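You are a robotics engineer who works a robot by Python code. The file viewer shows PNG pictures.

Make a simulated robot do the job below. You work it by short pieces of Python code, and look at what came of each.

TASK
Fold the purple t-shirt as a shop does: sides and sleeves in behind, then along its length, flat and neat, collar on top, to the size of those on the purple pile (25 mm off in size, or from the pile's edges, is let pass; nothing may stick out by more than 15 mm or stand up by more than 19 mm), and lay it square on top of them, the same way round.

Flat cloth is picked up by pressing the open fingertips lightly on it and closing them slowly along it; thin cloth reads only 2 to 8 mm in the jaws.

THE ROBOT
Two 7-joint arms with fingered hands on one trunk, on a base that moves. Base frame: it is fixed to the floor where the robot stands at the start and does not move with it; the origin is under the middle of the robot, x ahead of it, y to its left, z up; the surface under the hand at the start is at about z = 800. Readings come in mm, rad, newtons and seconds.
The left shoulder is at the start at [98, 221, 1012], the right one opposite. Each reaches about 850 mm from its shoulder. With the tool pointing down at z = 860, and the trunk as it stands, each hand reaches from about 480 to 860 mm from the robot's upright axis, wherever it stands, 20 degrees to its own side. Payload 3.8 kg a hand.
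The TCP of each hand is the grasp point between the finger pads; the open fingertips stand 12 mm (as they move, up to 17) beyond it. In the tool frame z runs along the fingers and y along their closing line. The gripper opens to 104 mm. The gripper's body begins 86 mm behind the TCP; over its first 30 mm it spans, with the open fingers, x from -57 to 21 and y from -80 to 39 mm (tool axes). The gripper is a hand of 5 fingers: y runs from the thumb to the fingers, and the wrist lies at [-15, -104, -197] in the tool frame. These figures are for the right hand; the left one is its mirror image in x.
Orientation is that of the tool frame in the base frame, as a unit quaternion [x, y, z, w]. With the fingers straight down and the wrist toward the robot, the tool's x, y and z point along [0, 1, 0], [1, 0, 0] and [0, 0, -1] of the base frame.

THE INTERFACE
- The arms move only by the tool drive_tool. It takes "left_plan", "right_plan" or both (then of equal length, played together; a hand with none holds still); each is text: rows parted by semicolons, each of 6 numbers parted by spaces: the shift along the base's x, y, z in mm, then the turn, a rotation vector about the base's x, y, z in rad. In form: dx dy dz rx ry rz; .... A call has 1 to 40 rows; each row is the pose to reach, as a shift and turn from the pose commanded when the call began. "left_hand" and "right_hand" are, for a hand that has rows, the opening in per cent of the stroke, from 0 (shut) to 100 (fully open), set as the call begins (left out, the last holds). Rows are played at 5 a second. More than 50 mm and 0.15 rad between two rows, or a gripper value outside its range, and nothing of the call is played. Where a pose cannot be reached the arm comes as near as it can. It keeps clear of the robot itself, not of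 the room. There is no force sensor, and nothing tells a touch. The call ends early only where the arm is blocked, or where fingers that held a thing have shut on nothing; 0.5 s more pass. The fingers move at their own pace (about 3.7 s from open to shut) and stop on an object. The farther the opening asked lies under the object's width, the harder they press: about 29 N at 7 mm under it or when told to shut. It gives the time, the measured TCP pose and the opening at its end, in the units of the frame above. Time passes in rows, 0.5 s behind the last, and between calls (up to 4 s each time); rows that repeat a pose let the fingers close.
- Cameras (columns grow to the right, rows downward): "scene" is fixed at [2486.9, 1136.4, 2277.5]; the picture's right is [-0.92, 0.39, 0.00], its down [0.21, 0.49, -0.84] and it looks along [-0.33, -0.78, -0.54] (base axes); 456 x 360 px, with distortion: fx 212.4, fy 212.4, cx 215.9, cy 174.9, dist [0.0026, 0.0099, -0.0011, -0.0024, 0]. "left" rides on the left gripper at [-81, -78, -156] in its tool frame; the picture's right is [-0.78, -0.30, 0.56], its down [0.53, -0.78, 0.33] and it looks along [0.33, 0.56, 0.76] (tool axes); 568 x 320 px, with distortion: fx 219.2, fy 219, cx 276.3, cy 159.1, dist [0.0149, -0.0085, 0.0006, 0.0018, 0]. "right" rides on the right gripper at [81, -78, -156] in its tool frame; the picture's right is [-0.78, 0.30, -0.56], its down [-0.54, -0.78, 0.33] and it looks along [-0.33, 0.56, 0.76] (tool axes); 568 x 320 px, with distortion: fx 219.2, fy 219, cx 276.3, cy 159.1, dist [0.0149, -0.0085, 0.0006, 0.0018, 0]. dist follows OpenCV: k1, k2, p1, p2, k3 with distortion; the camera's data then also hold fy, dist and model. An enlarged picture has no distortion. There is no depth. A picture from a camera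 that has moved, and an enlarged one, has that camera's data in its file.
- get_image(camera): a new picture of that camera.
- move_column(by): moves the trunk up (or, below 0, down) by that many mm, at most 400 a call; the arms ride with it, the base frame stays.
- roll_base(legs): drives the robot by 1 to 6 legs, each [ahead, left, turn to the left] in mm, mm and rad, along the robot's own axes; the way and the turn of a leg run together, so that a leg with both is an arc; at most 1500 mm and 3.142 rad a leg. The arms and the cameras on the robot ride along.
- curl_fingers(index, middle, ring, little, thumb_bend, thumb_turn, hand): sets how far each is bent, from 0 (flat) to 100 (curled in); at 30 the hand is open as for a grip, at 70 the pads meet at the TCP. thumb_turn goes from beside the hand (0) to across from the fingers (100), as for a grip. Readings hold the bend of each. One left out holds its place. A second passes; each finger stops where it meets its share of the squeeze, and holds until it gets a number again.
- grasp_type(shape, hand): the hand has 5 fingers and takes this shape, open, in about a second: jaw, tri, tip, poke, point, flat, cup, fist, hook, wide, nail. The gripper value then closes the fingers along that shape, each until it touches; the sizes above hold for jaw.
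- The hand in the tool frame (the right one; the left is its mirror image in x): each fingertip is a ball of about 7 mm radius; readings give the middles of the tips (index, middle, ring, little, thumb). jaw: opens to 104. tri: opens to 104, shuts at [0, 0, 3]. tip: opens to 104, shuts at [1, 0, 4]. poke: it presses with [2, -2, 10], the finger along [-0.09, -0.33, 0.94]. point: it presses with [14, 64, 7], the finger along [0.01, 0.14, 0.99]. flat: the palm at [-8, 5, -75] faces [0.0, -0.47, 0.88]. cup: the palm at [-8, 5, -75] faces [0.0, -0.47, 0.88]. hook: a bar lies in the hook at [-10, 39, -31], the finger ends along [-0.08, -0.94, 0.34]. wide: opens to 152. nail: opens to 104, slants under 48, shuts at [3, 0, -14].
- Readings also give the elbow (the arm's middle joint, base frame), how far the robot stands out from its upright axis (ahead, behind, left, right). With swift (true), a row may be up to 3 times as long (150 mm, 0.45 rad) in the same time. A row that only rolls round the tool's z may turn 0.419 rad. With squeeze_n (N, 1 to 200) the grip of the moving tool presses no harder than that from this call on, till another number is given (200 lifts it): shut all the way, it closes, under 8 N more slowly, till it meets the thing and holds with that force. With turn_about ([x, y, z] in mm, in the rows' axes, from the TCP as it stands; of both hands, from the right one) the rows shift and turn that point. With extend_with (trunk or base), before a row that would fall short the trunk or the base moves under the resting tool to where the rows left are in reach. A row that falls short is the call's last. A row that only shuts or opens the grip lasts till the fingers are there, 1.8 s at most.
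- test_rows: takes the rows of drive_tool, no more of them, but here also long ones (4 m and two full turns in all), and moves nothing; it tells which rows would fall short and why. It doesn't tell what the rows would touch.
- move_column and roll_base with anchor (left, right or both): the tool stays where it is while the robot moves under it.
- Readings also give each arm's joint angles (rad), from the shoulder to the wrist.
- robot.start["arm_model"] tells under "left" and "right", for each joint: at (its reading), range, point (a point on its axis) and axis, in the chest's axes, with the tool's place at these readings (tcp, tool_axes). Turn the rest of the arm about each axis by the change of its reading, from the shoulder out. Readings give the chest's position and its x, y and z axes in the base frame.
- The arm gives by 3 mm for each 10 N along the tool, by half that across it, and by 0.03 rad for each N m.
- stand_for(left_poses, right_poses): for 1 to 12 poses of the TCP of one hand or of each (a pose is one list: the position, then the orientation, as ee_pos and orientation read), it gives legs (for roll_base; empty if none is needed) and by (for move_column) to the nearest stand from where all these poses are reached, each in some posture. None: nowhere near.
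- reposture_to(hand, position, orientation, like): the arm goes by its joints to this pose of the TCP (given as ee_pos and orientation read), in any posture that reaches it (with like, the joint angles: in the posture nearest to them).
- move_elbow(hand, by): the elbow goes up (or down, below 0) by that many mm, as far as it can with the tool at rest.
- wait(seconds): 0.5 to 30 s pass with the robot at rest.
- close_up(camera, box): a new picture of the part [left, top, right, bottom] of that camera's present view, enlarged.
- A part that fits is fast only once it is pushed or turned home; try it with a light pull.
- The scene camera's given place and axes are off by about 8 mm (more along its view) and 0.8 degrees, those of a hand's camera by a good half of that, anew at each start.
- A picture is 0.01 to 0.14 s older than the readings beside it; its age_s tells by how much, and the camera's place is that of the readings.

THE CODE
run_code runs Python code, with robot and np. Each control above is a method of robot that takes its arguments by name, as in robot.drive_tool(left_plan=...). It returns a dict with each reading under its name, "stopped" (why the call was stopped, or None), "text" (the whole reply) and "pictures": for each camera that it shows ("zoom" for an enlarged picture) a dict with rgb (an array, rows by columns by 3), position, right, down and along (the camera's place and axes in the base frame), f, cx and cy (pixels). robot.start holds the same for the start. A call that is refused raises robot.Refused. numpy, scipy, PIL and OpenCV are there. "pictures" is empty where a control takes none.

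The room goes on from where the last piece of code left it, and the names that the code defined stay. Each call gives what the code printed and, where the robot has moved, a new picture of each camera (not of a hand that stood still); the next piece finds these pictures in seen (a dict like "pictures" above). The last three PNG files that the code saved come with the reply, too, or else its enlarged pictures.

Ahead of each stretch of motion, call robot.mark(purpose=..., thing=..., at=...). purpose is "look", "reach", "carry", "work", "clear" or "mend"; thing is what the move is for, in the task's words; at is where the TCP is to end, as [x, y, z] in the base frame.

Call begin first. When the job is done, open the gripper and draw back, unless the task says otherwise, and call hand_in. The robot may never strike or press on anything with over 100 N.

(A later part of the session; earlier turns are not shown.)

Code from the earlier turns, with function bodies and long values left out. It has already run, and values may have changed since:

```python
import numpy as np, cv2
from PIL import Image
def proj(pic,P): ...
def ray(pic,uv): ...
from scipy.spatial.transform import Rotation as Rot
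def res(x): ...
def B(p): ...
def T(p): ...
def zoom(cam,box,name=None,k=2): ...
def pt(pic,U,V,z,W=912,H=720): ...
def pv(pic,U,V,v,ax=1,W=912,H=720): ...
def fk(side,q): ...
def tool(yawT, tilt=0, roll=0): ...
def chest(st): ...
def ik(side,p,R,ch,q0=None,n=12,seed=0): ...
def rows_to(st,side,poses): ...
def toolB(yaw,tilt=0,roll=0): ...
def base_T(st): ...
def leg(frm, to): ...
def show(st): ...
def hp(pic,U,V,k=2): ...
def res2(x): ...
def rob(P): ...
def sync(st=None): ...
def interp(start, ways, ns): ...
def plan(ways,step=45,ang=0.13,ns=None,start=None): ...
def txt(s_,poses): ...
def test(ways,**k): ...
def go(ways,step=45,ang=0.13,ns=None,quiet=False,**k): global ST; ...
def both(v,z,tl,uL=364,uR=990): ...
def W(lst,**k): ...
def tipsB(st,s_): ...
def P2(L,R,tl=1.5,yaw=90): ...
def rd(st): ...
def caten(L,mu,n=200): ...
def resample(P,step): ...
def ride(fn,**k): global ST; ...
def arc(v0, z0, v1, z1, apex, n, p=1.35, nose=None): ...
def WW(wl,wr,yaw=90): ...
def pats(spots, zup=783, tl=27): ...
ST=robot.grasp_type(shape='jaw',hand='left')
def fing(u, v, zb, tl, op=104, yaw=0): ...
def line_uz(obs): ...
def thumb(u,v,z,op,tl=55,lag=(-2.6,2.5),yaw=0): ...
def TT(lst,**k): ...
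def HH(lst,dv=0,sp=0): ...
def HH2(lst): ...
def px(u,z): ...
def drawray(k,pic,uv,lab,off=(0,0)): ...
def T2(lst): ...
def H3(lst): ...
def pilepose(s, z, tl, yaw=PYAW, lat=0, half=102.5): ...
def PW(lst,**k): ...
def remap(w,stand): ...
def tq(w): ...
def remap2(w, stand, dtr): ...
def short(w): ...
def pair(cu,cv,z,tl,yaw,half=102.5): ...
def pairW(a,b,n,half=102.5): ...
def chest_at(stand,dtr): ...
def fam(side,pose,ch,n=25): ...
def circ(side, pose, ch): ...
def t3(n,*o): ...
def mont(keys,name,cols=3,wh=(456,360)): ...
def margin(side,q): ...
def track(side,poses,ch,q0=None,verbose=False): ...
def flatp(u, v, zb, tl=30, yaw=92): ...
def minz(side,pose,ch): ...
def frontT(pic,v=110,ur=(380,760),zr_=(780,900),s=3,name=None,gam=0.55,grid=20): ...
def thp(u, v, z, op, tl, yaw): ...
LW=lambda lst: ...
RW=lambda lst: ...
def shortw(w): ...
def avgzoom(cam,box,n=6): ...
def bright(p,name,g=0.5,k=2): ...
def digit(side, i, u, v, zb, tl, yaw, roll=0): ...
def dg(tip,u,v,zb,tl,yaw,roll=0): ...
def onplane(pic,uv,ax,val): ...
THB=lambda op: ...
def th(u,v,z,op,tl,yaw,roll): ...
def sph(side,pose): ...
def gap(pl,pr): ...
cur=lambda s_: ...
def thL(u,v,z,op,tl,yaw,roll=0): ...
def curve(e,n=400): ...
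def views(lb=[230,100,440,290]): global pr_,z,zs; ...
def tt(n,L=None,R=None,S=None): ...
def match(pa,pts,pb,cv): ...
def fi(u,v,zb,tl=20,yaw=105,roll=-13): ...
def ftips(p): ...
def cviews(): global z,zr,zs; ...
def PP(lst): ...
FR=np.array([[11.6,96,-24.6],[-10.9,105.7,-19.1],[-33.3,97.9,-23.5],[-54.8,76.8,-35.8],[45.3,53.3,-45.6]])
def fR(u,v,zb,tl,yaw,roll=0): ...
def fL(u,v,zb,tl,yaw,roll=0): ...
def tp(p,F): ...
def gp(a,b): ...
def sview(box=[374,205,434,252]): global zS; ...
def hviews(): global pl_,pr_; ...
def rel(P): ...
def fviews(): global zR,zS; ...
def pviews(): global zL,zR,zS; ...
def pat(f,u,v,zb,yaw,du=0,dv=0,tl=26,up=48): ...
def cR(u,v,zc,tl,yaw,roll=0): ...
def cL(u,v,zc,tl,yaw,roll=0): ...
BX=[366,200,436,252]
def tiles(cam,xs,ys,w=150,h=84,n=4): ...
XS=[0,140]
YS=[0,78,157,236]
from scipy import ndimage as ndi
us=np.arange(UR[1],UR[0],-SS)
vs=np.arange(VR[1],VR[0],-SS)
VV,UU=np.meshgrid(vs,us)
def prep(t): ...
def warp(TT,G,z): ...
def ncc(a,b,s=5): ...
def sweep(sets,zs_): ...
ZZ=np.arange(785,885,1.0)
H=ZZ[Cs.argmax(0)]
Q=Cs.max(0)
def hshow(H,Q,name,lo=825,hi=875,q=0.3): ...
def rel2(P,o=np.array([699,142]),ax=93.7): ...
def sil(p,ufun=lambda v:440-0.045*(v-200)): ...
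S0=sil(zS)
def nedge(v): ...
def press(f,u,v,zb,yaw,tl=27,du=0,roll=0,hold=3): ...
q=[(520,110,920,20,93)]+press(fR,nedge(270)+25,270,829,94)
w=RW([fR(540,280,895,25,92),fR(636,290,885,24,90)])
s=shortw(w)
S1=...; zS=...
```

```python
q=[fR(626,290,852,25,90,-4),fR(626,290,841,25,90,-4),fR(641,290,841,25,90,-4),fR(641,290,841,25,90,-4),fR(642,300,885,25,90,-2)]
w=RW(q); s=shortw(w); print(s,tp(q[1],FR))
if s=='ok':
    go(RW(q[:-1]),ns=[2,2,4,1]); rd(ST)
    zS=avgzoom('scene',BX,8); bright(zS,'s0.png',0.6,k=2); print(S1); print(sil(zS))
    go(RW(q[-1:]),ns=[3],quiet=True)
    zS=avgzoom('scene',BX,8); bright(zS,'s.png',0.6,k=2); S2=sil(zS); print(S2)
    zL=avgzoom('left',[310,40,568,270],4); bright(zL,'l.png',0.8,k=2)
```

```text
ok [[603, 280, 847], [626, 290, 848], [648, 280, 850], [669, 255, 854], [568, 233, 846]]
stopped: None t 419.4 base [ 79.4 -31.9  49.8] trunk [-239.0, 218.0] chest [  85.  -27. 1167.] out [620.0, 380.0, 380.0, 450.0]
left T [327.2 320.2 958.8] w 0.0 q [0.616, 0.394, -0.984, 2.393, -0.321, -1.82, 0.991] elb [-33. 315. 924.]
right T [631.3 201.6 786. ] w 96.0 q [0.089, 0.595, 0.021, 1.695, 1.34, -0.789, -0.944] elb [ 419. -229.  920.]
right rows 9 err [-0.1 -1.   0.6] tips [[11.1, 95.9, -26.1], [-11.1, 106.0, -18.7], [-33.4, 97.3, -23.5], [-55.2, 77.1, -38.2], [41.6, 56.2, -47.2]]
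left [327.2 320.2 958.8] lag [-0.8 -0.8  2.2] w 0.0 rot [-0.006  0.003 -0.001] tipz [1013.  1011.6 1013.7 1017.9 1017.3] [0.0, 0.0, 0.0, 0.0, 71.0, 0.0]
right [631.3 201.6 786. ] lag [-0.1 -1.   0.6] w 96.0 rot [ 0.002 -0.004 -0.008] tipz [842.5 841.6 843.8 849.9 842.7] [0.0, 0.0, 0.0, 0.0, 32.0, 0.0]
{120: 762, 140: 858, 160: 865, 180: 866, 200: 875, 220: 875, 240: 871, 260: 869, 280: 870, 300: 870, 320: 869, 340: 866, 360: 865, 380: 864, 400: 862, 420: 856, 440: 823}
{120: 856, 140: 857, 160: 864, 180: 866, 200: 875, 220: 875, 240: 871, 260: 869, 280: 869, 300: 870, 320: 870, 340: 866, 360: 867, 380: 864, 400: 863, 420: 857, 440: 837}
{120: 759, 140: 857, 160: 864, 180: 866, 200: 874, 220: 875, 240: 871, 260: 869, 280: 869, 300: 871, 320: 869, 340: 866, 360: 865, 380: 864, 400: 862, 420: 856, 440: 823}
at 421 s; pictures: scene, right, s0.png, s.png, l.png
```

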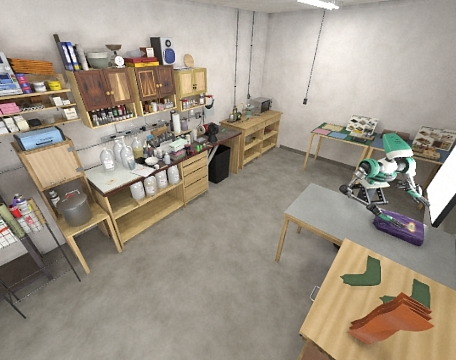

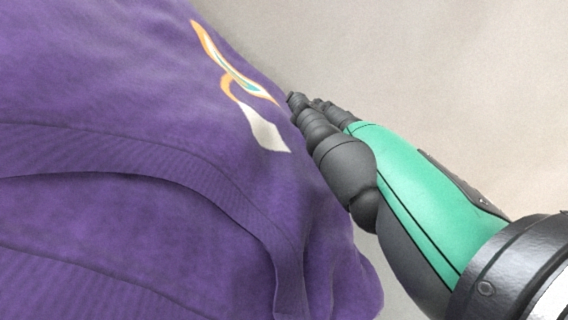

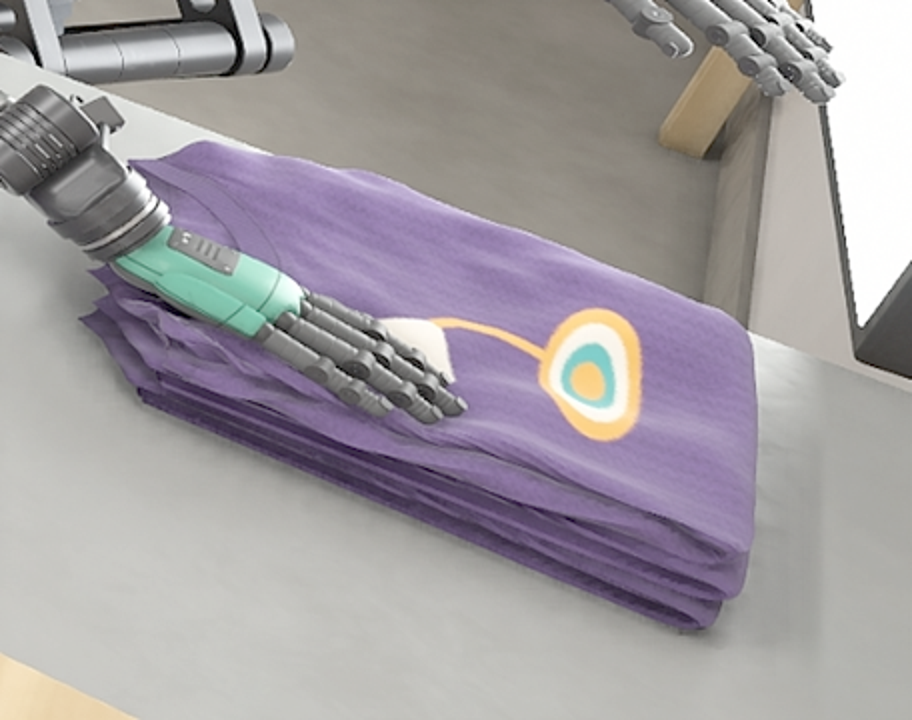

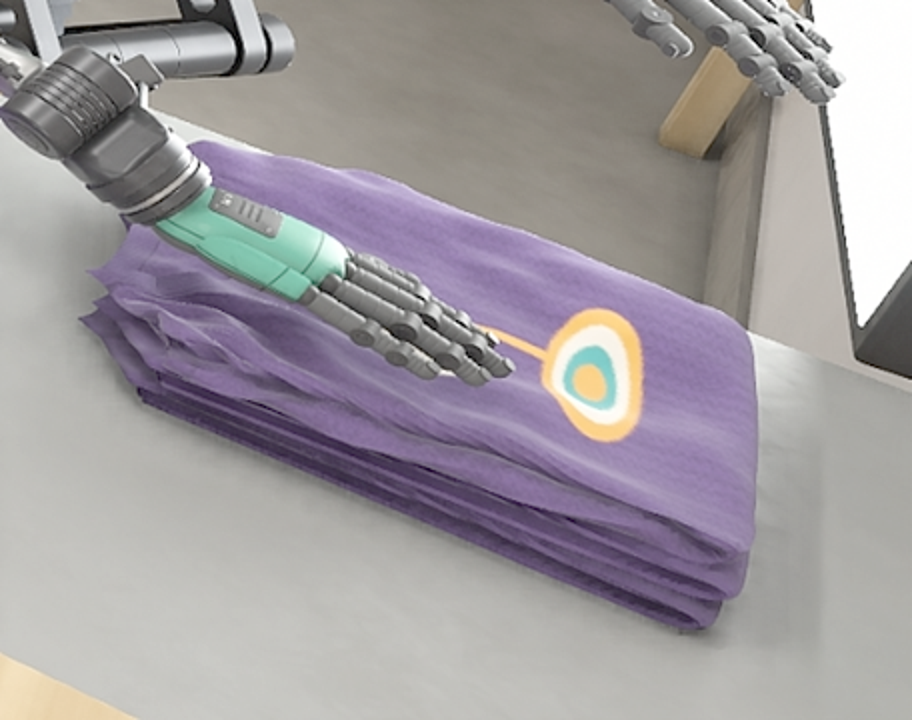

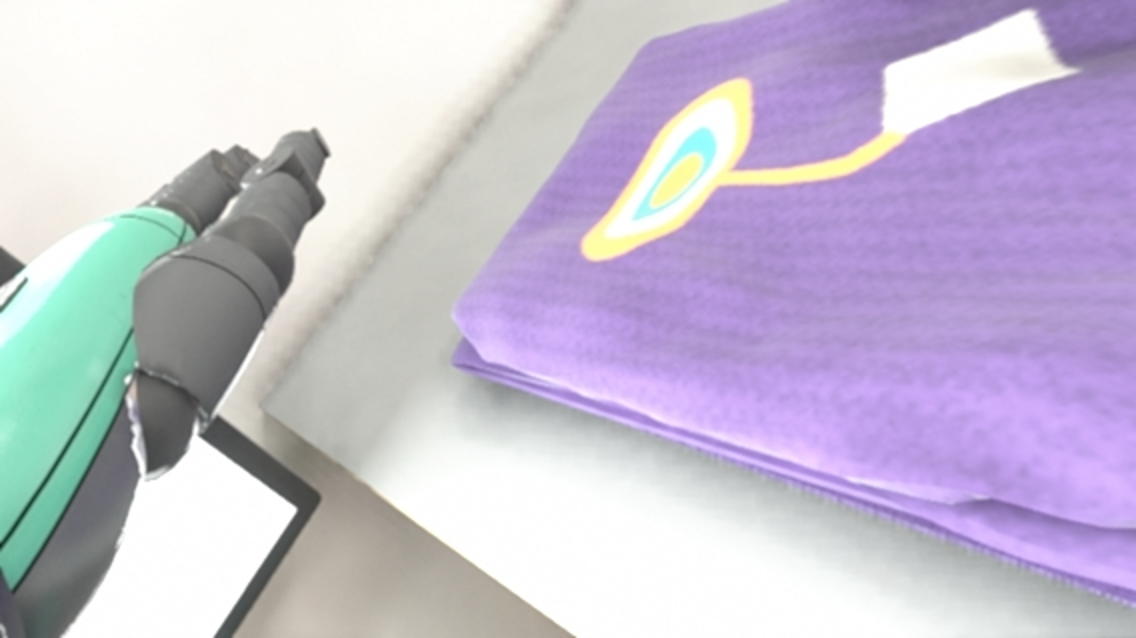

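```python
robot.mark(purpose='work',thing='purple t-shirt, crease the near fold',at=B(np.array([445,185,772.])).tolist())
def crease(v,dr=13,hold=1):
    e=nedge(v)
    return [fR(e+32,v,885,26,94),fR(e+34,v,856,26,94),fR(e+36,v,838,26,94),fR(e+36+dr,v,838,26,94),fR(e+36+dr,v,872,26,94),fR(e+28,v,872,27,94),fR(e+28,v,845,27,94),fR(e+28,v,830,27,94),fR(e+28,v,830,27,94),fR(e+28,v,882,27,94)]
q=crease(268); w=RW(q); s=shortw(w); print(s)
if s=='ok':
    go(RW(q[:4]),ns=[5,1,2,3],quiet=True); rd(ST)
    zL=avgzoom('left',[310,100,568,270],4); bright(zL,'l0.png',0.8,k=2)
    go(RW(q[4:9]),ns=[2,1,1,2,3],quiet=True); rd(ST)
    zL=avgzoom('left',[310,100,568,270],4); bright(zL,'l1.png',0.8,k=2)
    go(RW([q[9],fR(nedge(350)+32,350,890,26,94)]),ns=[2,2],quiet=True)
    zS=avgzoom('scene',BX,8); bright(zS,'s.png',0.6,k=2); print(S2); print(sil(zS))
```

```text
ok
left [326.8 320.1 958.9] lag [-1.2 -0.9  2.3] w 0.0 rot [-0.006  0.003 -0.001] tipz [1013.1 1011.7 1013.8 1018.  1017.4] [0.0, 0.0, 0.0, 0.0, 71.0, 0.0]
right [461.8 180.2 784. ] lag [-1.2 -0.6  2.5] w 0.0 rot [ 0.006 -0.01  -0.004] tipz [842.2 842.3 842.2 846.  845.6] [0.0, 0.0, 0.0, 0.0, 32.0, 0.0]
left [326.8 319.7 959.1] lag [-1.2 -1.4  2.5] w 0.0 rot [-0.004  0.002 -0.001] tipz [1013.4 1012.1 1014.2 1018.3 1017.7] [0.0, 0.0, 0.0, 0.0, 71.0, 0.0]
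right [441.5 182.5 777.7] lag [-0.4  0.5  5.7] w 0.0 rot [ 0.019 -0.007 -0.008] tipz [838.2 845.2 838.8 838.7 837.6] [0.0, 0.0, 0.0, 2.0, 32.0, 0.0]
{120: 759, 140: 857, 160: 864, 180: 866, 200: 874, 220: 875, 240: 871, 260: 869, 280: 869, 300: 871, 320: 869, 340: 866, 360: 865, 380: 864, 400: 862, 420: 856, 440: 823}
{120: 853, 140: 897, 160: 875, 180: 862, 200: 871, 220: 872, 240: 865, 260: 870, 280: 860, 300: 855, 320: 865, 340: 866, 360: 867, 380: 864, 400: 863, 420: 856, 440: 821}
at 428 s; pictures: scene, right, l0.png, l1.png, s.png
```

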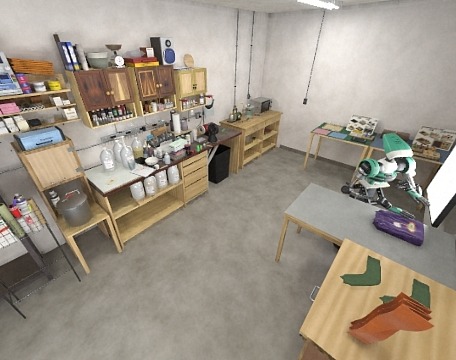

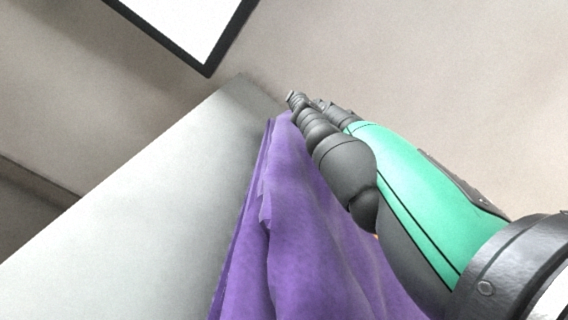

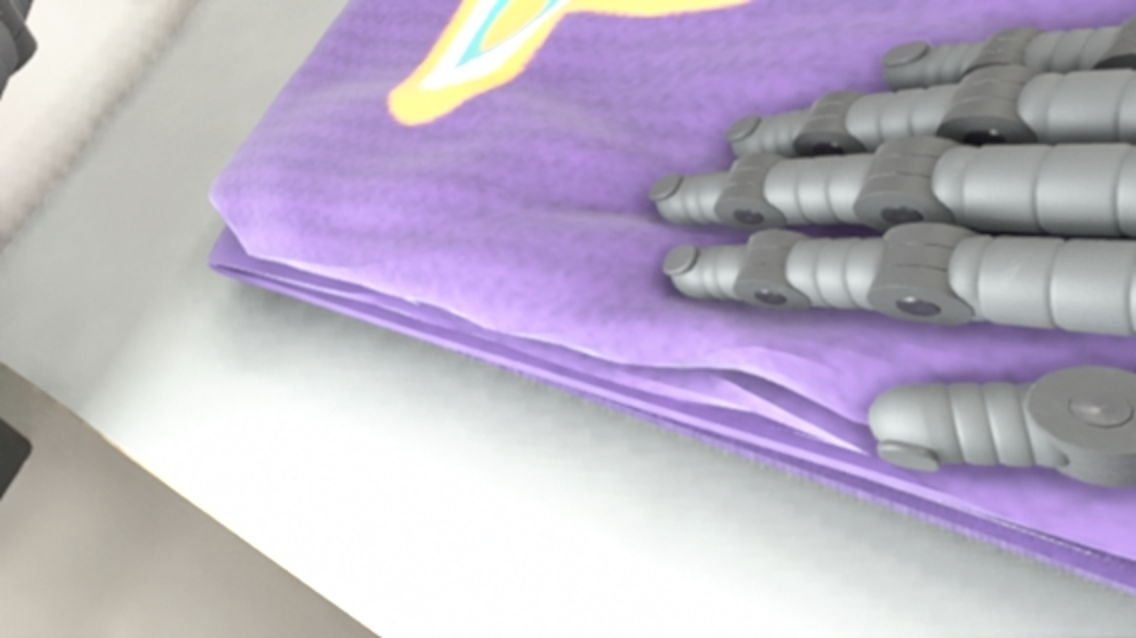

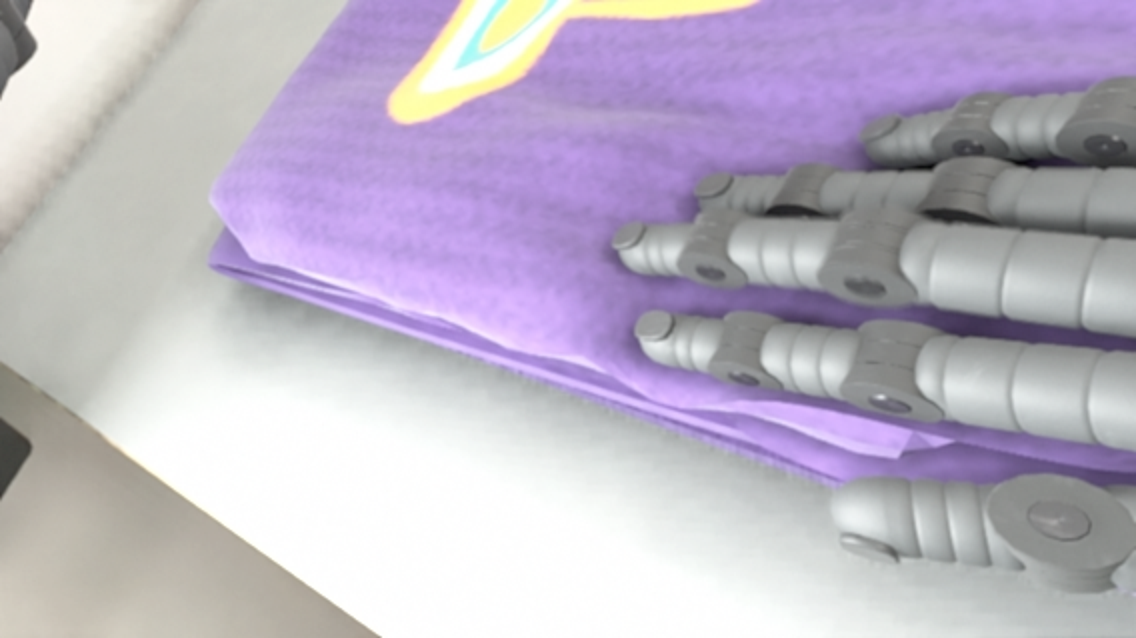

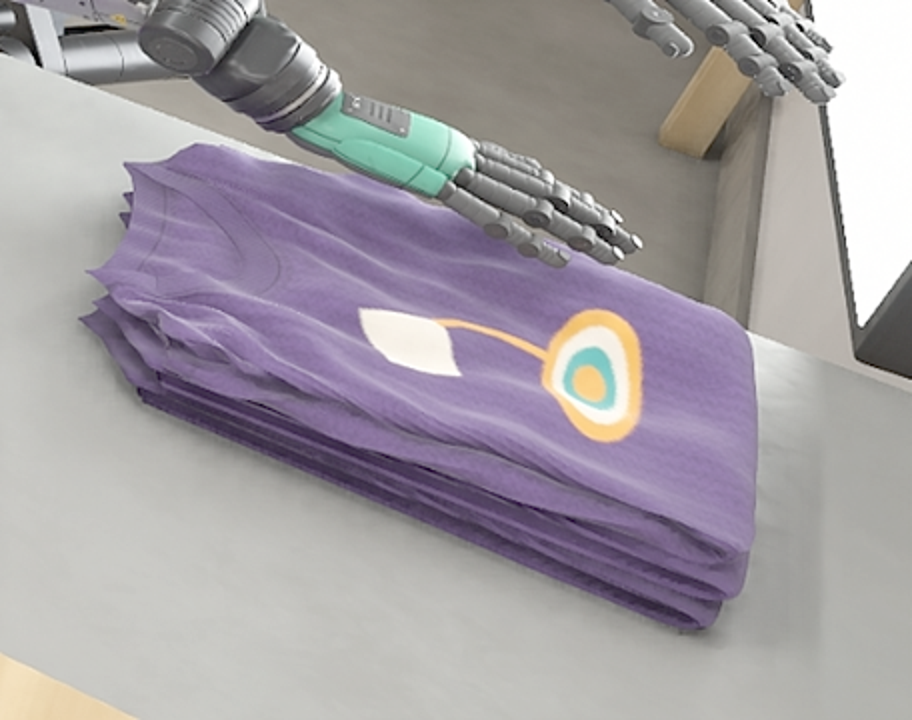

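```python
zR=avgzoom('right',[180,70,380,320],5); bright(zR,'r0.png',0.7,k=2)
q=crease(350,dr=13)[1:]+crease(428,dr=8)
w=RW(q); s=shortw(w); print(s)
if s=='ok':
    go(w,ns=[1,2,3,2,1,1,2,2,2, 2,1,2,2,2,1,1,2,2,2],quiet=True); rd(ST)
    zL=avgzoom('left',[310,100,568,270],4); bright(zL,'l.png',0.8,k=2)
    zS=avgzoom('scene',BX,8); bright(zS,'s.png',0.6,k=2); print(S2); print(sil(zS))
```

```text
ok
left [327.6 320.2 958.9] lag [-0.4 -0.8  2.3] w 0.0 rot [-0.006  0.003 -0.001] tipz [1013.1 1011.7 1013.8 1018.  1017.4] [0.0, 0.0, 0.0, 0.0, 71.0, 0.0]
right [431.3 341.8 825.1] lag [-0.3 -0.2  1.1] w 0.0 rot [-0.004 -0.003 -0.01 ] tipz [882.4 883.2 883.8 884.2 885.6] [0.0, 0.0, 0.0, 0.0, 70.0, 0.0]
{120: 759, 140: 857, 160: 864, 180: 866, 200: 874, 220: 875, 240: 871, 260: 869, 280: 869, 300: 871, 320: 869, 340: 866, 360: 865, 380: 864, 400: 862, 420: 856, 440: 823}
{120: 853, 140: 915, 160: 864, 180: 902, 200: 899, 220: 886, 240: 864, 260: 863, 280: 862, 300: 863, 320: 862, 340: 863, 360: 858, 380: 852, 400: 849, 420: 848, 440: 820}
at 436 s; pictures: scene, right, r0.png, l.png, s.png
```

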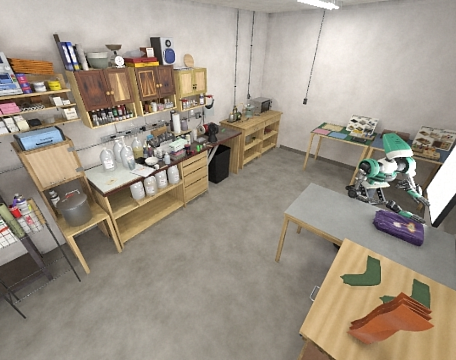

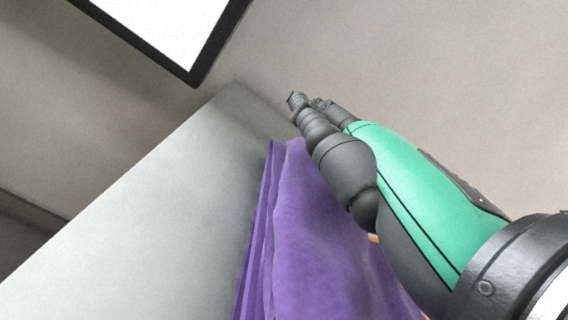

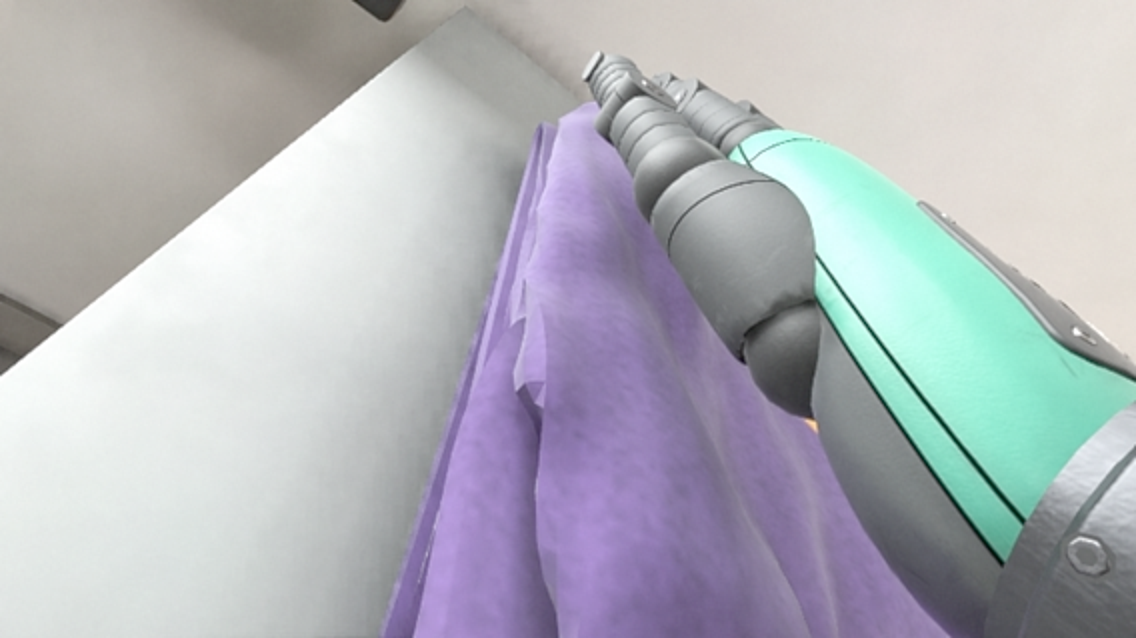

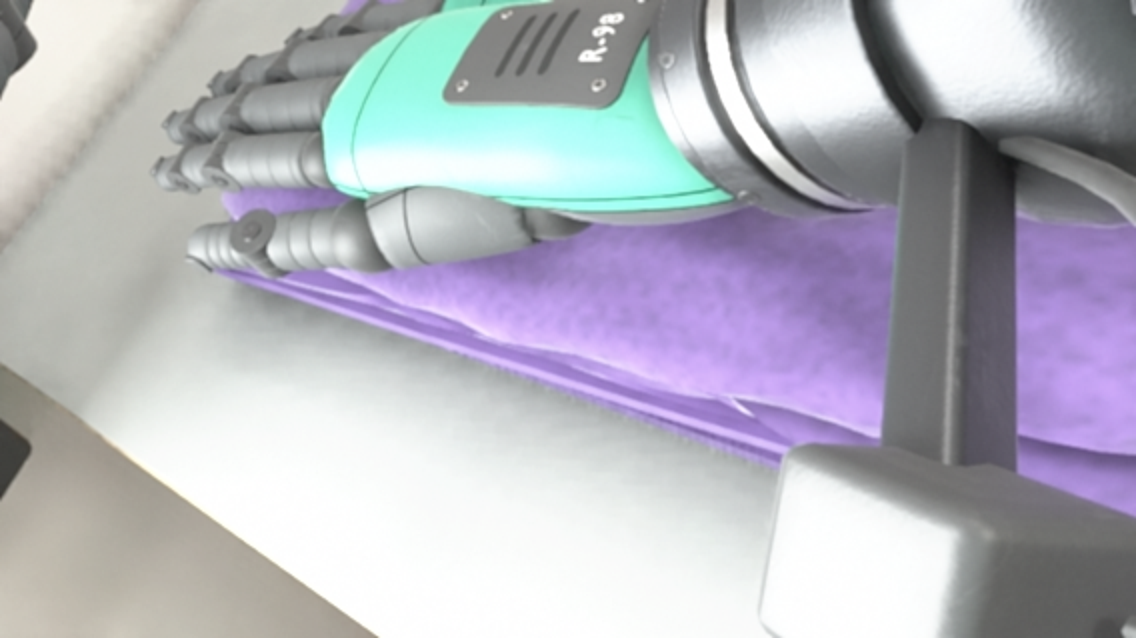

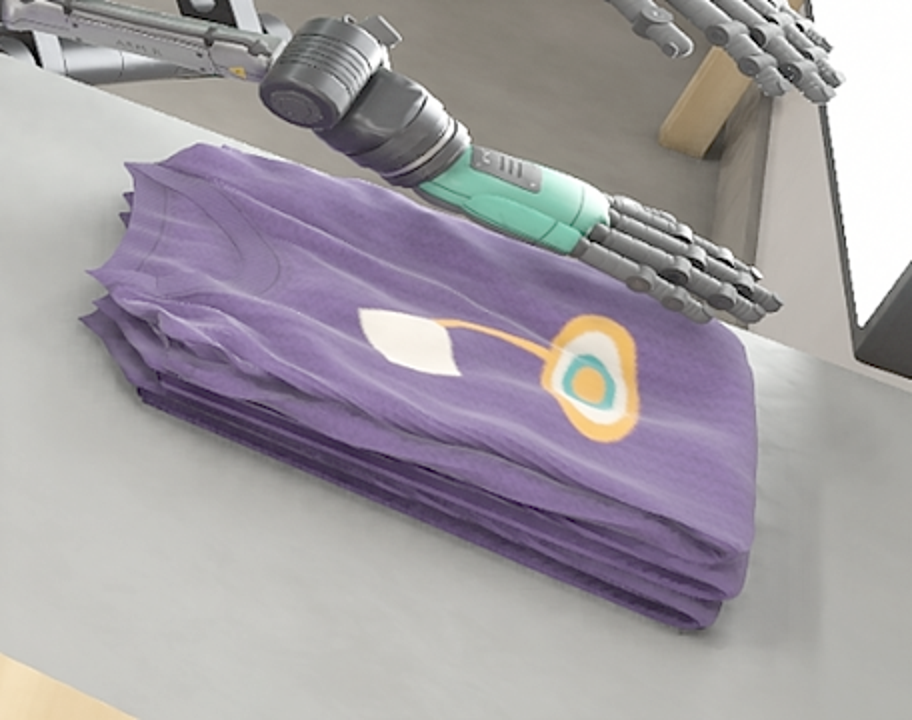

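```python
robot.mark(purpose='work',thing='purple t-shirt, smooth toward the far side',at=B(np.array([625,205,785.])).tolist())
def stroke(u,v,d,zb=840.5): return [fR(u,v,884,25,90,-3),fR(u,v,853,25,90,-4),fR(u,v,zb,25,90,-4),fR(u+d,v,zb,25,90,-4),fR(u+d,v,zb,25,90,-4),fR(u+d,v,882,25,90,-3)]
q=stroke(612,388,13,839)+stroke(624,298,12)
w=RW(q); s=shortw(w); print(s)
if s=='ok':
    go(w,ns=[4,1,2,3,1,2, 2,1,2,3,1,2],quiet=True)
    robot.mark(purpose='clear',thing='purple t-shirt on the pile',at=B(np.array([630,50,1005.])).tolist())
    go(RW([(655,255,1005,8,90)]),ns=[5],quiet=True); TA=tiles('right',XS,YS)
    go(RW([(655,150,1005,8,90)]),ns=[3],quiet=True); TB=tiles('right',XS,YS); V2=avgzoom('right',[0,0,568,320],4)
    go(RW([(630,50,1005,8,90)]),ns=[3],quiet=True); TC=tiles('right',XS,YS); V3=avgzoom('right',[0,0,568,320],4)
    H0,Q0=H,Q
    C=sweep([TA,TB,TC],ZZ); Cs=ndi.gaussian_filter(C,(0.7,2,2)); H=ZZ[Cs.argmax(0)]; Q=Cs.max(0); hshow(H,Q,'h.png')
    print(vs[5::20]); print(np.c_[us[5::20],np.where(Q>0.3,H,0)[5::20,5::20]].astype(int))
    zS=avgzoom('scene',BX,8); bright(zS,'s.png',0.6,k=2); print(sil(zS))
    P=B(np.stack([UU,VV,np.full(UU.shape,838.)],-1)); uv=proj(V2,P).astype(np.float32)
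    im=cv2.remap(V2['rgb'],uv[...,0],uv[...,1],cv2.INTER_CUBIC); Image.fromarray(cv2.resize((255*(im/255.)**.6).astype(np.uint8),None,fx=2.4,fy=2.4)).save('t.png')
```

```text
ok
[470. 450. 430. 410. 390. 370. 350. 330. 310. 290. 270. 250. 230. 210. 190. 170. 150. 130. 110.  90.  70.]
[[730 785 785 802 800 811 838 812 808 807 808 812 811 817 821 818 822 827 823 785 791   0]
 [710 793 800 813 805 807 813 854 821 823 827 831 828 833 835 837 834 835 834 785 786   0]
 [690 829 804 817 846 826 834 837 831 839 840 840 845 836 842 850 848 840 820 803 788   0]
 [670 829 852 867 860 831 839 843 849 848 849 849 851 855 854 854 858 849 850 803 788 788]
 [650 830 831 870 837 840 840 843 847 848 845 846 849 853 856 852 849 844 841 824 818 790]
 [630 831 833 835 837 836 838 841 844 844 844 847 848 851 855 858 855 848 837 836 832 789]
 [610 831 834 836 838 837 838 843 845 846 844 843 846 842 848 847 850 847 843 830 828 789]
 [590 831 834 838 842 839 839 841 840 842 842 842 851 846 847 844 841 840 834 832 829 790]
 [570 829 835 839 842 836 835 835 837 840 847 848 853 852 851 844 839 837 833 832 830 790]
 [550 829 833 838 838 831 831 837 838 843 848 848 846 848 850 845 842 838 835 833 828 789]
 [530 828 835 834 836 831 831 838 842 844 844 844 847 847 847 847 841 838 837 833 825 790]
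 [510 829 838 841 834 840 839 843 847 840 829 844 846 846 849 853 853 882 839 833 815 792]
 [490 829 838 843 847 846 849 853 852 850 843 844 845 847 849 855 829 852 846 835 831 792]
 [470 826 837 842 850 856 851 852 853 851 851 866 853 851 860 860 859 855 853 838 827   0]
 [450 880 834 839 850 858 857 858 857 850 852 856 858 856 857 860 858 853 853 815   0   0]
 [430 832 829 839 840 849 857 850 852 850 840 851 855 854 853 849 852 852   0   0   0   0]
 [410 821 817 828 833 829 853   0   0 802 806 857 844 850 847 843 840 838   0   0   0   0]
 [390 799 803 813 799 807   0 874 875 875 875 876 876 876 877 877 819   0   0   0   0   0]]
{120: 853, 140: 856, 160: 860, 180: 860, 200: 865, 220: 866, 240: 861, 260: 863, 280: 861, 300: 861, 320: 862, 340: 862, 360: 862, 380: 861, 400: 858, 420: 848, 440: 820}
at 445 s; pictures: scene, right, h.png, s.png, t.png
```

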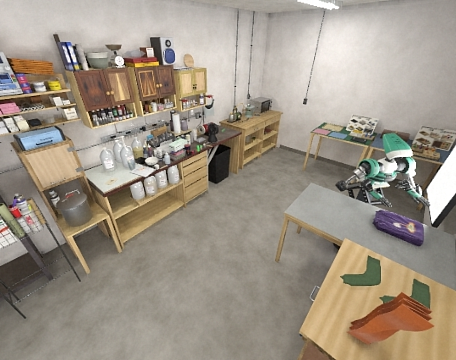

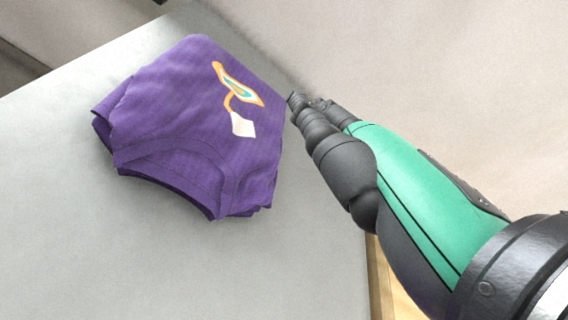

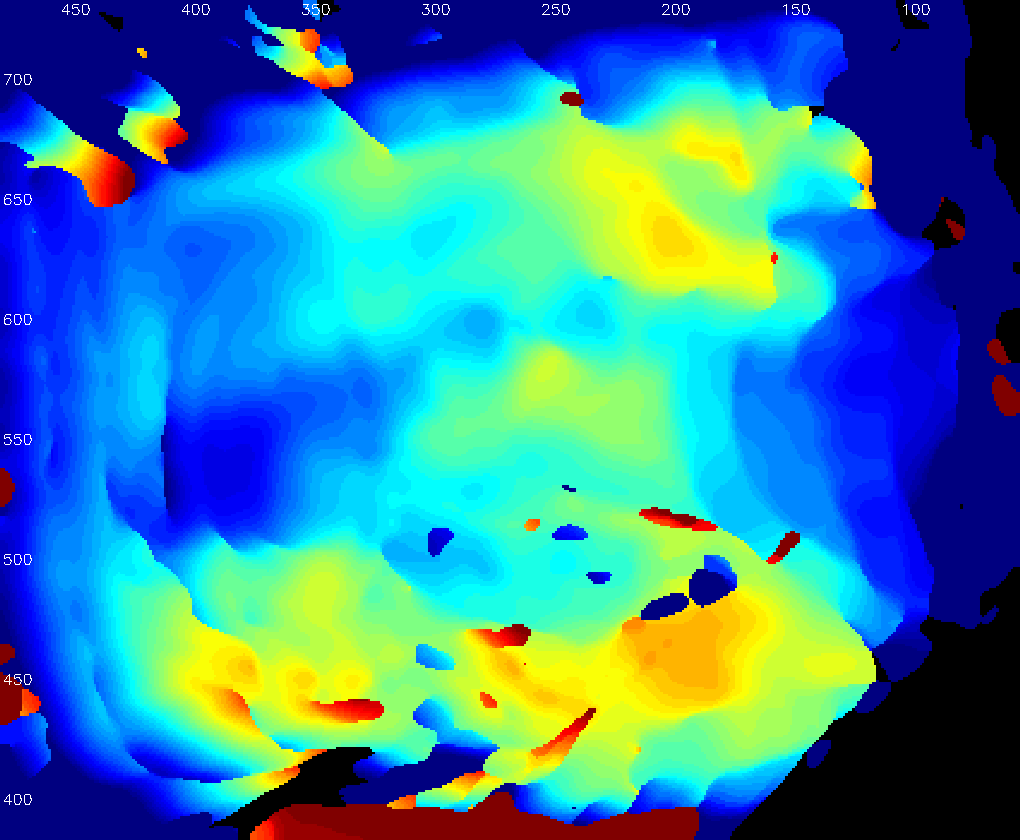

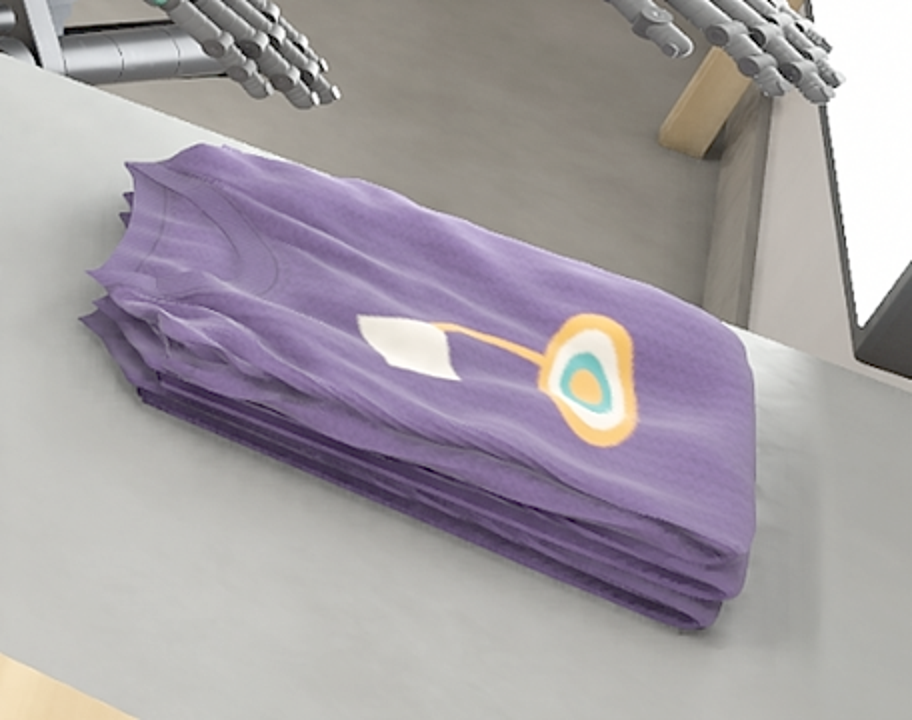

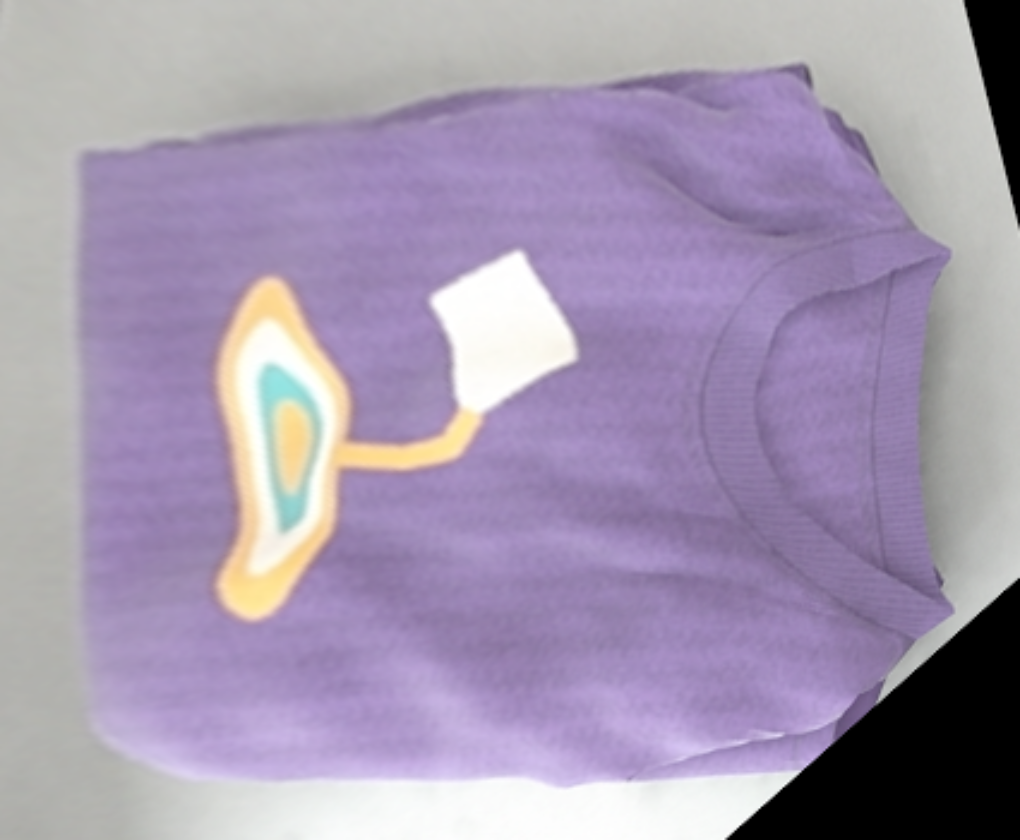

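```python
zR=avgzoom('right',[85,85,155,165],8); bright(zR,'r.png',0.6,k=2)
for tl_,yw in [(44,10),(44,20),(35,10),(30,0),(25,10),(44,-10)]:
    q=[thL(400,140,900,30,tl_,yw),thL(415,142,853,30,tl_,yw),thL(438,146,850,30,tl_,yw),thL(420,146,856,0,tl_,yw)]
    print(tl_,yw,shortw(LW(q))[:130],track('left',PP(q),chest(ST))[0][1])
```

```text
44 10 ok (0, 0.39, [-57, 302, 913])
44 20 ok (0, 0.42, [-32, 293, 909])
35 10 ok (0, 0.37, [-39, 301, 913])
30 0 ok (0, 0.37, [-38, 316, 923])
25 10 ok (0, 0.39, [-15, 296, 913])
44 -10 ok (0, 0.41, [-76, 330, 934])
at 445 s; pictures: scene, r.png
```

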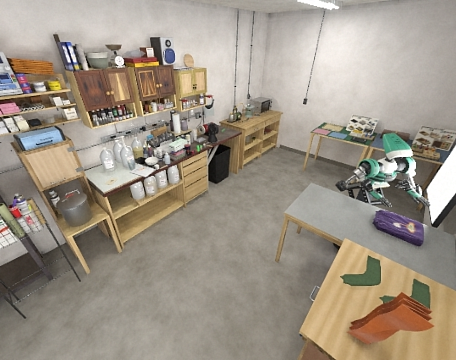

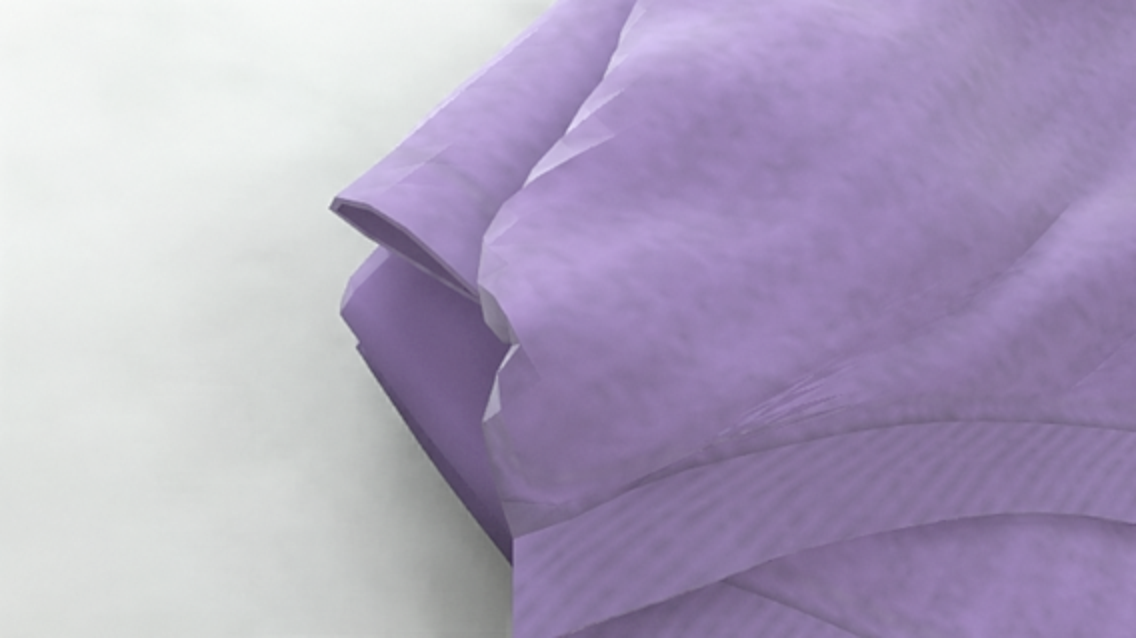

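```python
for n,a_,zz_ in [('hem corner',(332,207),836),('hem',(550,0),836),('chest',(482,285),848),('chest',(484,240),848),('chest',(560,140),848),('chest',(635,0),848),('notch',(516,345),852),('pile',(342,312),815)]:
    P=onplane(zR,hp(0,*a_),2,zz_); print(n,P.round(0),rel2(P))
robot.mark(purpose='mend',thing='purple t-shirt, near shoulder',at=B(np.array([415,148,885.])).tolist())
q=[(350,260,955,34,36),thL(392,140,895,34,44,14),thL(405,142,868,34,44,14)]
w=LW(q); s=shortw(w); print(s,np.round(q[1:]),track('left',PP(q),chest(ST))[0])
if s=='ok':
    ride(robot.grasp_type,shape='jaw',hand='left')
    go(w,ns=[5,5,3],left_hand=33); rd(ST); print(T(tipsB(ST,'left')).round(0))
    zL=avgzoom('left',[230,110,420,290],5); bright(zL,'l.png',1.1,k=2)
    zR=avgzoom('right',[45,50,165,165],6); bright(zR,'r.png',0.6,k=2)
```

```text
hem corner [416. 129. 836.] (5, -284)
hem [410. 188. 836.] (65, -286)
chest [443. 123. 848.] (-2, -257)
chest [438. 131. 848.] (5, -262)
chest [433. 155. 848.] (30, -264)
chest [423. 190. 848.] (65, -272)
notch [453. 115. 852.] (-12, -247)
pile [421. 124. 815.] (0, -279)
ok [[407. 144. 914.  44.  14.   0.]
 [420. 146. 887.  44.  14.   0.]] [(0, 0.04, [-69, 323, 927]), (0, 0.23, [-57, 305, 915]), (0, 0.33, [-54, 300, 912])]
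stopped: None t 445.6 base [ 79.4 -31.9  49.8] trunk [-239.0, 218.0] chest [  85.  -27. 1166.] out [520.0, 380.0, 380.0, 520.0]
left T [327.7 320.  958.8] w 100.0 q [0.616, 0.393, -0.983, 2.395, -0.321, -1.822, 0.991] elb [-33. 315. 923.]
right T [ 629.5   48.9 1005.6] w 0.0 q [0.119, 0.841, 0.576, 2.066, 1.45, -1.627, -0.468] elb [ 469. -268.  979.]
[]
stopped: None t 448.7 base [ 79.4 -31.9  49.8] trunk [-239.0, 218.0] chest [  85.  -27. 1166.] out [520.0, 380.0, 380.0, 520.0]
left T [420.1 144.8 889.1] w 34.4 q [0.562, 0.428, -1.426, 2.189, -0.709, -0.993, 1.178] elb [-52. 300. 911.]
right T [ 629.6   48.9 1005.5] w 0.0 q [0.12, 0.841, 0.576, 2.066, 1.45, -1.627, -0.466] elb [ 469. -268.  979.]
left rows 13 err [ 0.  -1.   1.9] tips [[-5.7, 23.3, 4.4], [11.6, 23.8, 3.5], [27.5, 24.8, -0.5], [41.6, 27.2, -12.1], [0.1, -24.6, 3.3]]
left [420.1 144.8 889.1] lag [ 0.  -1.   1.9] w 34.4 rot [0.002 0.007 0.003] tipz [895.  896.  899.7 909.8 862.7] [57.0, 57.0, 56.0, 57.0, 57.0, 100.0]
right [ 629.6   48.9 1005.5] lag [-0.2 -1.   0.4] w 0.0 rot [ 0.001 -0.002 -0.005] tipz [1036.8 1033.  1035.8 1044.9 1053.1] [0.0, 0.0, 0.0, 0.0, 70.0, 0.0]
[[441. 144. 902.]
 [436. 161. 903.]
 [430. 176. 907.]
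 [421. 188. 917.]
 [405. 141. 870.]]
at 449 s; pictures: scene, left, l.png, r.png
```

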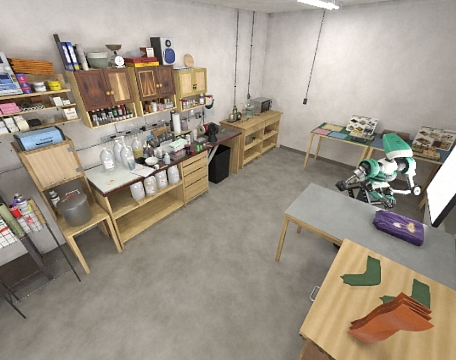

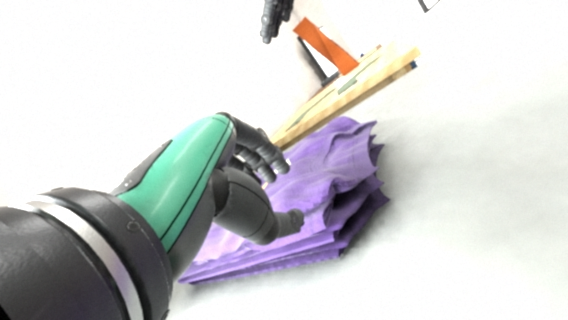

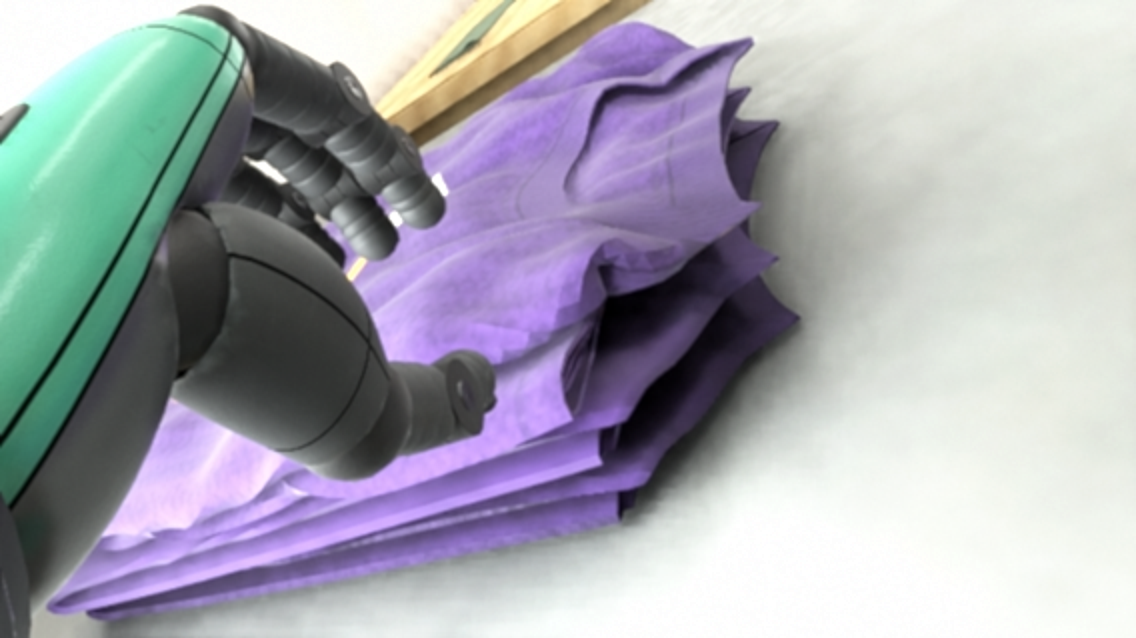

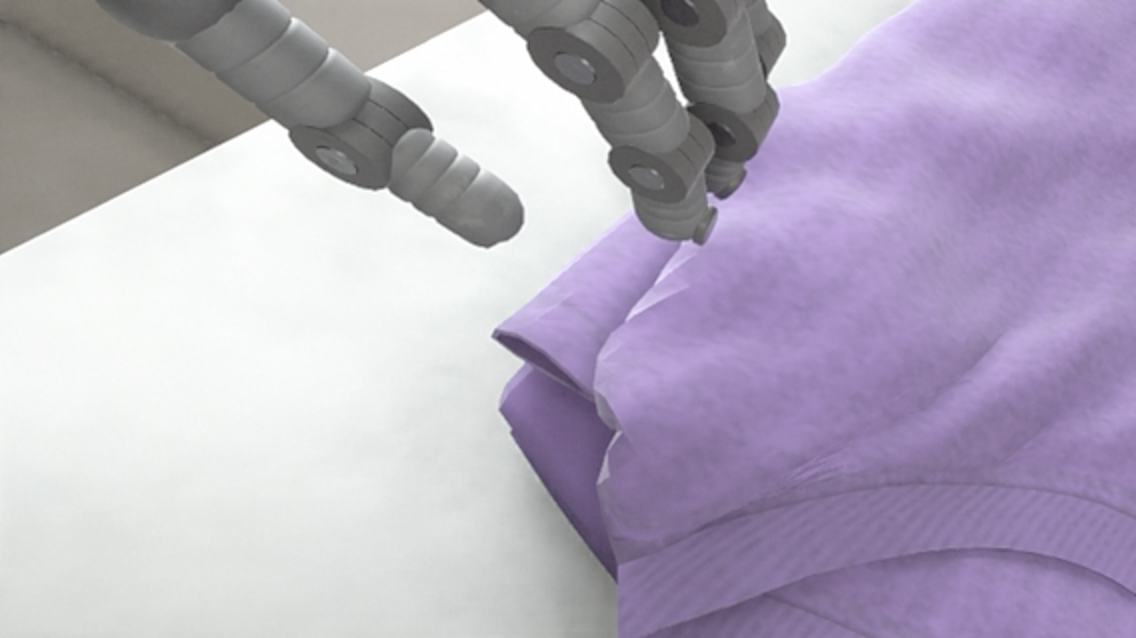

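```python
t3('hem corner',(zL,(572,420)),(zR,(493,335)))
t3('notch',(zL,(600,265)),(zR,(622,432)))
t3('pile',(zL,(601,466)),(zR,(500,410)))
print('thumb proj in R',(proj(zR,tipsB(ST,'left')[4])*2+.5).round(0),'seen (493,213) ->',onplane(zR,hp(0,493,213),2,862).round(0))
match(zR,[(596,400),(597,370),(610,340),(630,315),(660,275)],zL,[(605,295),(590,312),(560,330),(525,355),(495,365),(440,385)])
match(zR,[(520,335),(550,355),(585,385)],zL,[(572,420),(562,385),(565,355),(580,335),(595,320)])
```

```text
hem corner [418. 127. 844.] [2. 2.]
notch [455. 114. 861.] [2.9 2.9]
pile [422. 127. 824.] [6.5 6.5]
thumb proj in R [486. 186.] seen (493,213) -> [406. 141. 862.]
(596, 400)[605. 295.] [447. 116. 858.] [0.1 0.1]
(597, 370)[582. 317.] [442. 123. 857.] [0. 0.]
(610, 340)[553. 335.] [439. 132. 857.] [0.1 0.1]
(630, 315)[526. 354.] [437. 141. 855.] [0.1 0.1]
(660, 275)[482. 370.] [435. 155. 857.] [0.1 0.1]
(520, 335)[579. 336.] [428. 119. 860.] [0. 0.]
(550, 355)[586. 329.] [434. 120. 858.] [0. 0.]
(585, 385)[595. 320.] [442. 120. 854.] [0.4 0.4]
at 449 s; pictures: none, as the robot has not moved
```

```python
q=[thL(419,144,859,27,44,14),thL(424,144,848,27,44,14),thL(444,145,847,27,44,14)]
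w=LW(q); s=shortw(w); print(s)
def nviews():
    global zL,zR
    zL=avgzoom('left',[250,130,400,270],5); bright(zL,'l.png',1.1,k=2)
    zR=avgzoom('right',[45,50,165,165],6); bright(zR,'r.png',0.6,k=2)
if s=='ok':
    go(w,ns=[2,2,4],left_hand=26); rd(ST); print(T(tipsB(ST,'left')).round(0)); nviews()
```

```text
ok
stopped: None t 450.7 base [ 79.4 -31.8  49.8] trunk [-239.0, 218.0] chest [  84.  -27. 1167.] out [520.0, 380.0, 350.0, 520.0]
left T [455.2 147.  867.2] w 25.4 q [0.59, 0.339, -1.419, 2.023, -0.717, -0.932, 1.23] elb [-27. 292. 909.]
right T [ 629.    48.8 1005.8] w 0.0 q [0.119, 0.84, 0.576, 2.066, 1.449, -1.625, -0.468] elb [ 469. -268.  979.]
left rows 8 err [-1.4 -1.2  3.5] tips [[-5.8, 19.3, 4.1], [11.2, 19.6, 4.4], [27.0, 20.5, 0.3], [42.9, 22.9, -12.1], [0.4, -20.9, 2.9]]
left [455.2 147.  867.2] lag [-1.4 -1.2  3.5] w 25.4 rot [0.003 0.008 0.002] tipz [870.5 870.6 874.2 885.  843.7] [60.0, 60.0, 59.0, 60.0, 60.0, 100.0]
right [ 629.    48.8 1005.8] lag [-0.8 -1.1  0.7] w 0.0 rot [ 0.001 -0.002 -0.005] tipz [1037.1 1033.3 1036.1 1045.2 1053.4] [0.0, 0.0, 0.0, 0.0, 70.0, 0.0]
[[473. 145. 878.]
 [469. 162. 878.]
 [463. 177. 881.]
 [453. 190. 892.]
 [442. 144. 851.]]
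at 451 s; pictures: scene, left, l.png, r.png
```

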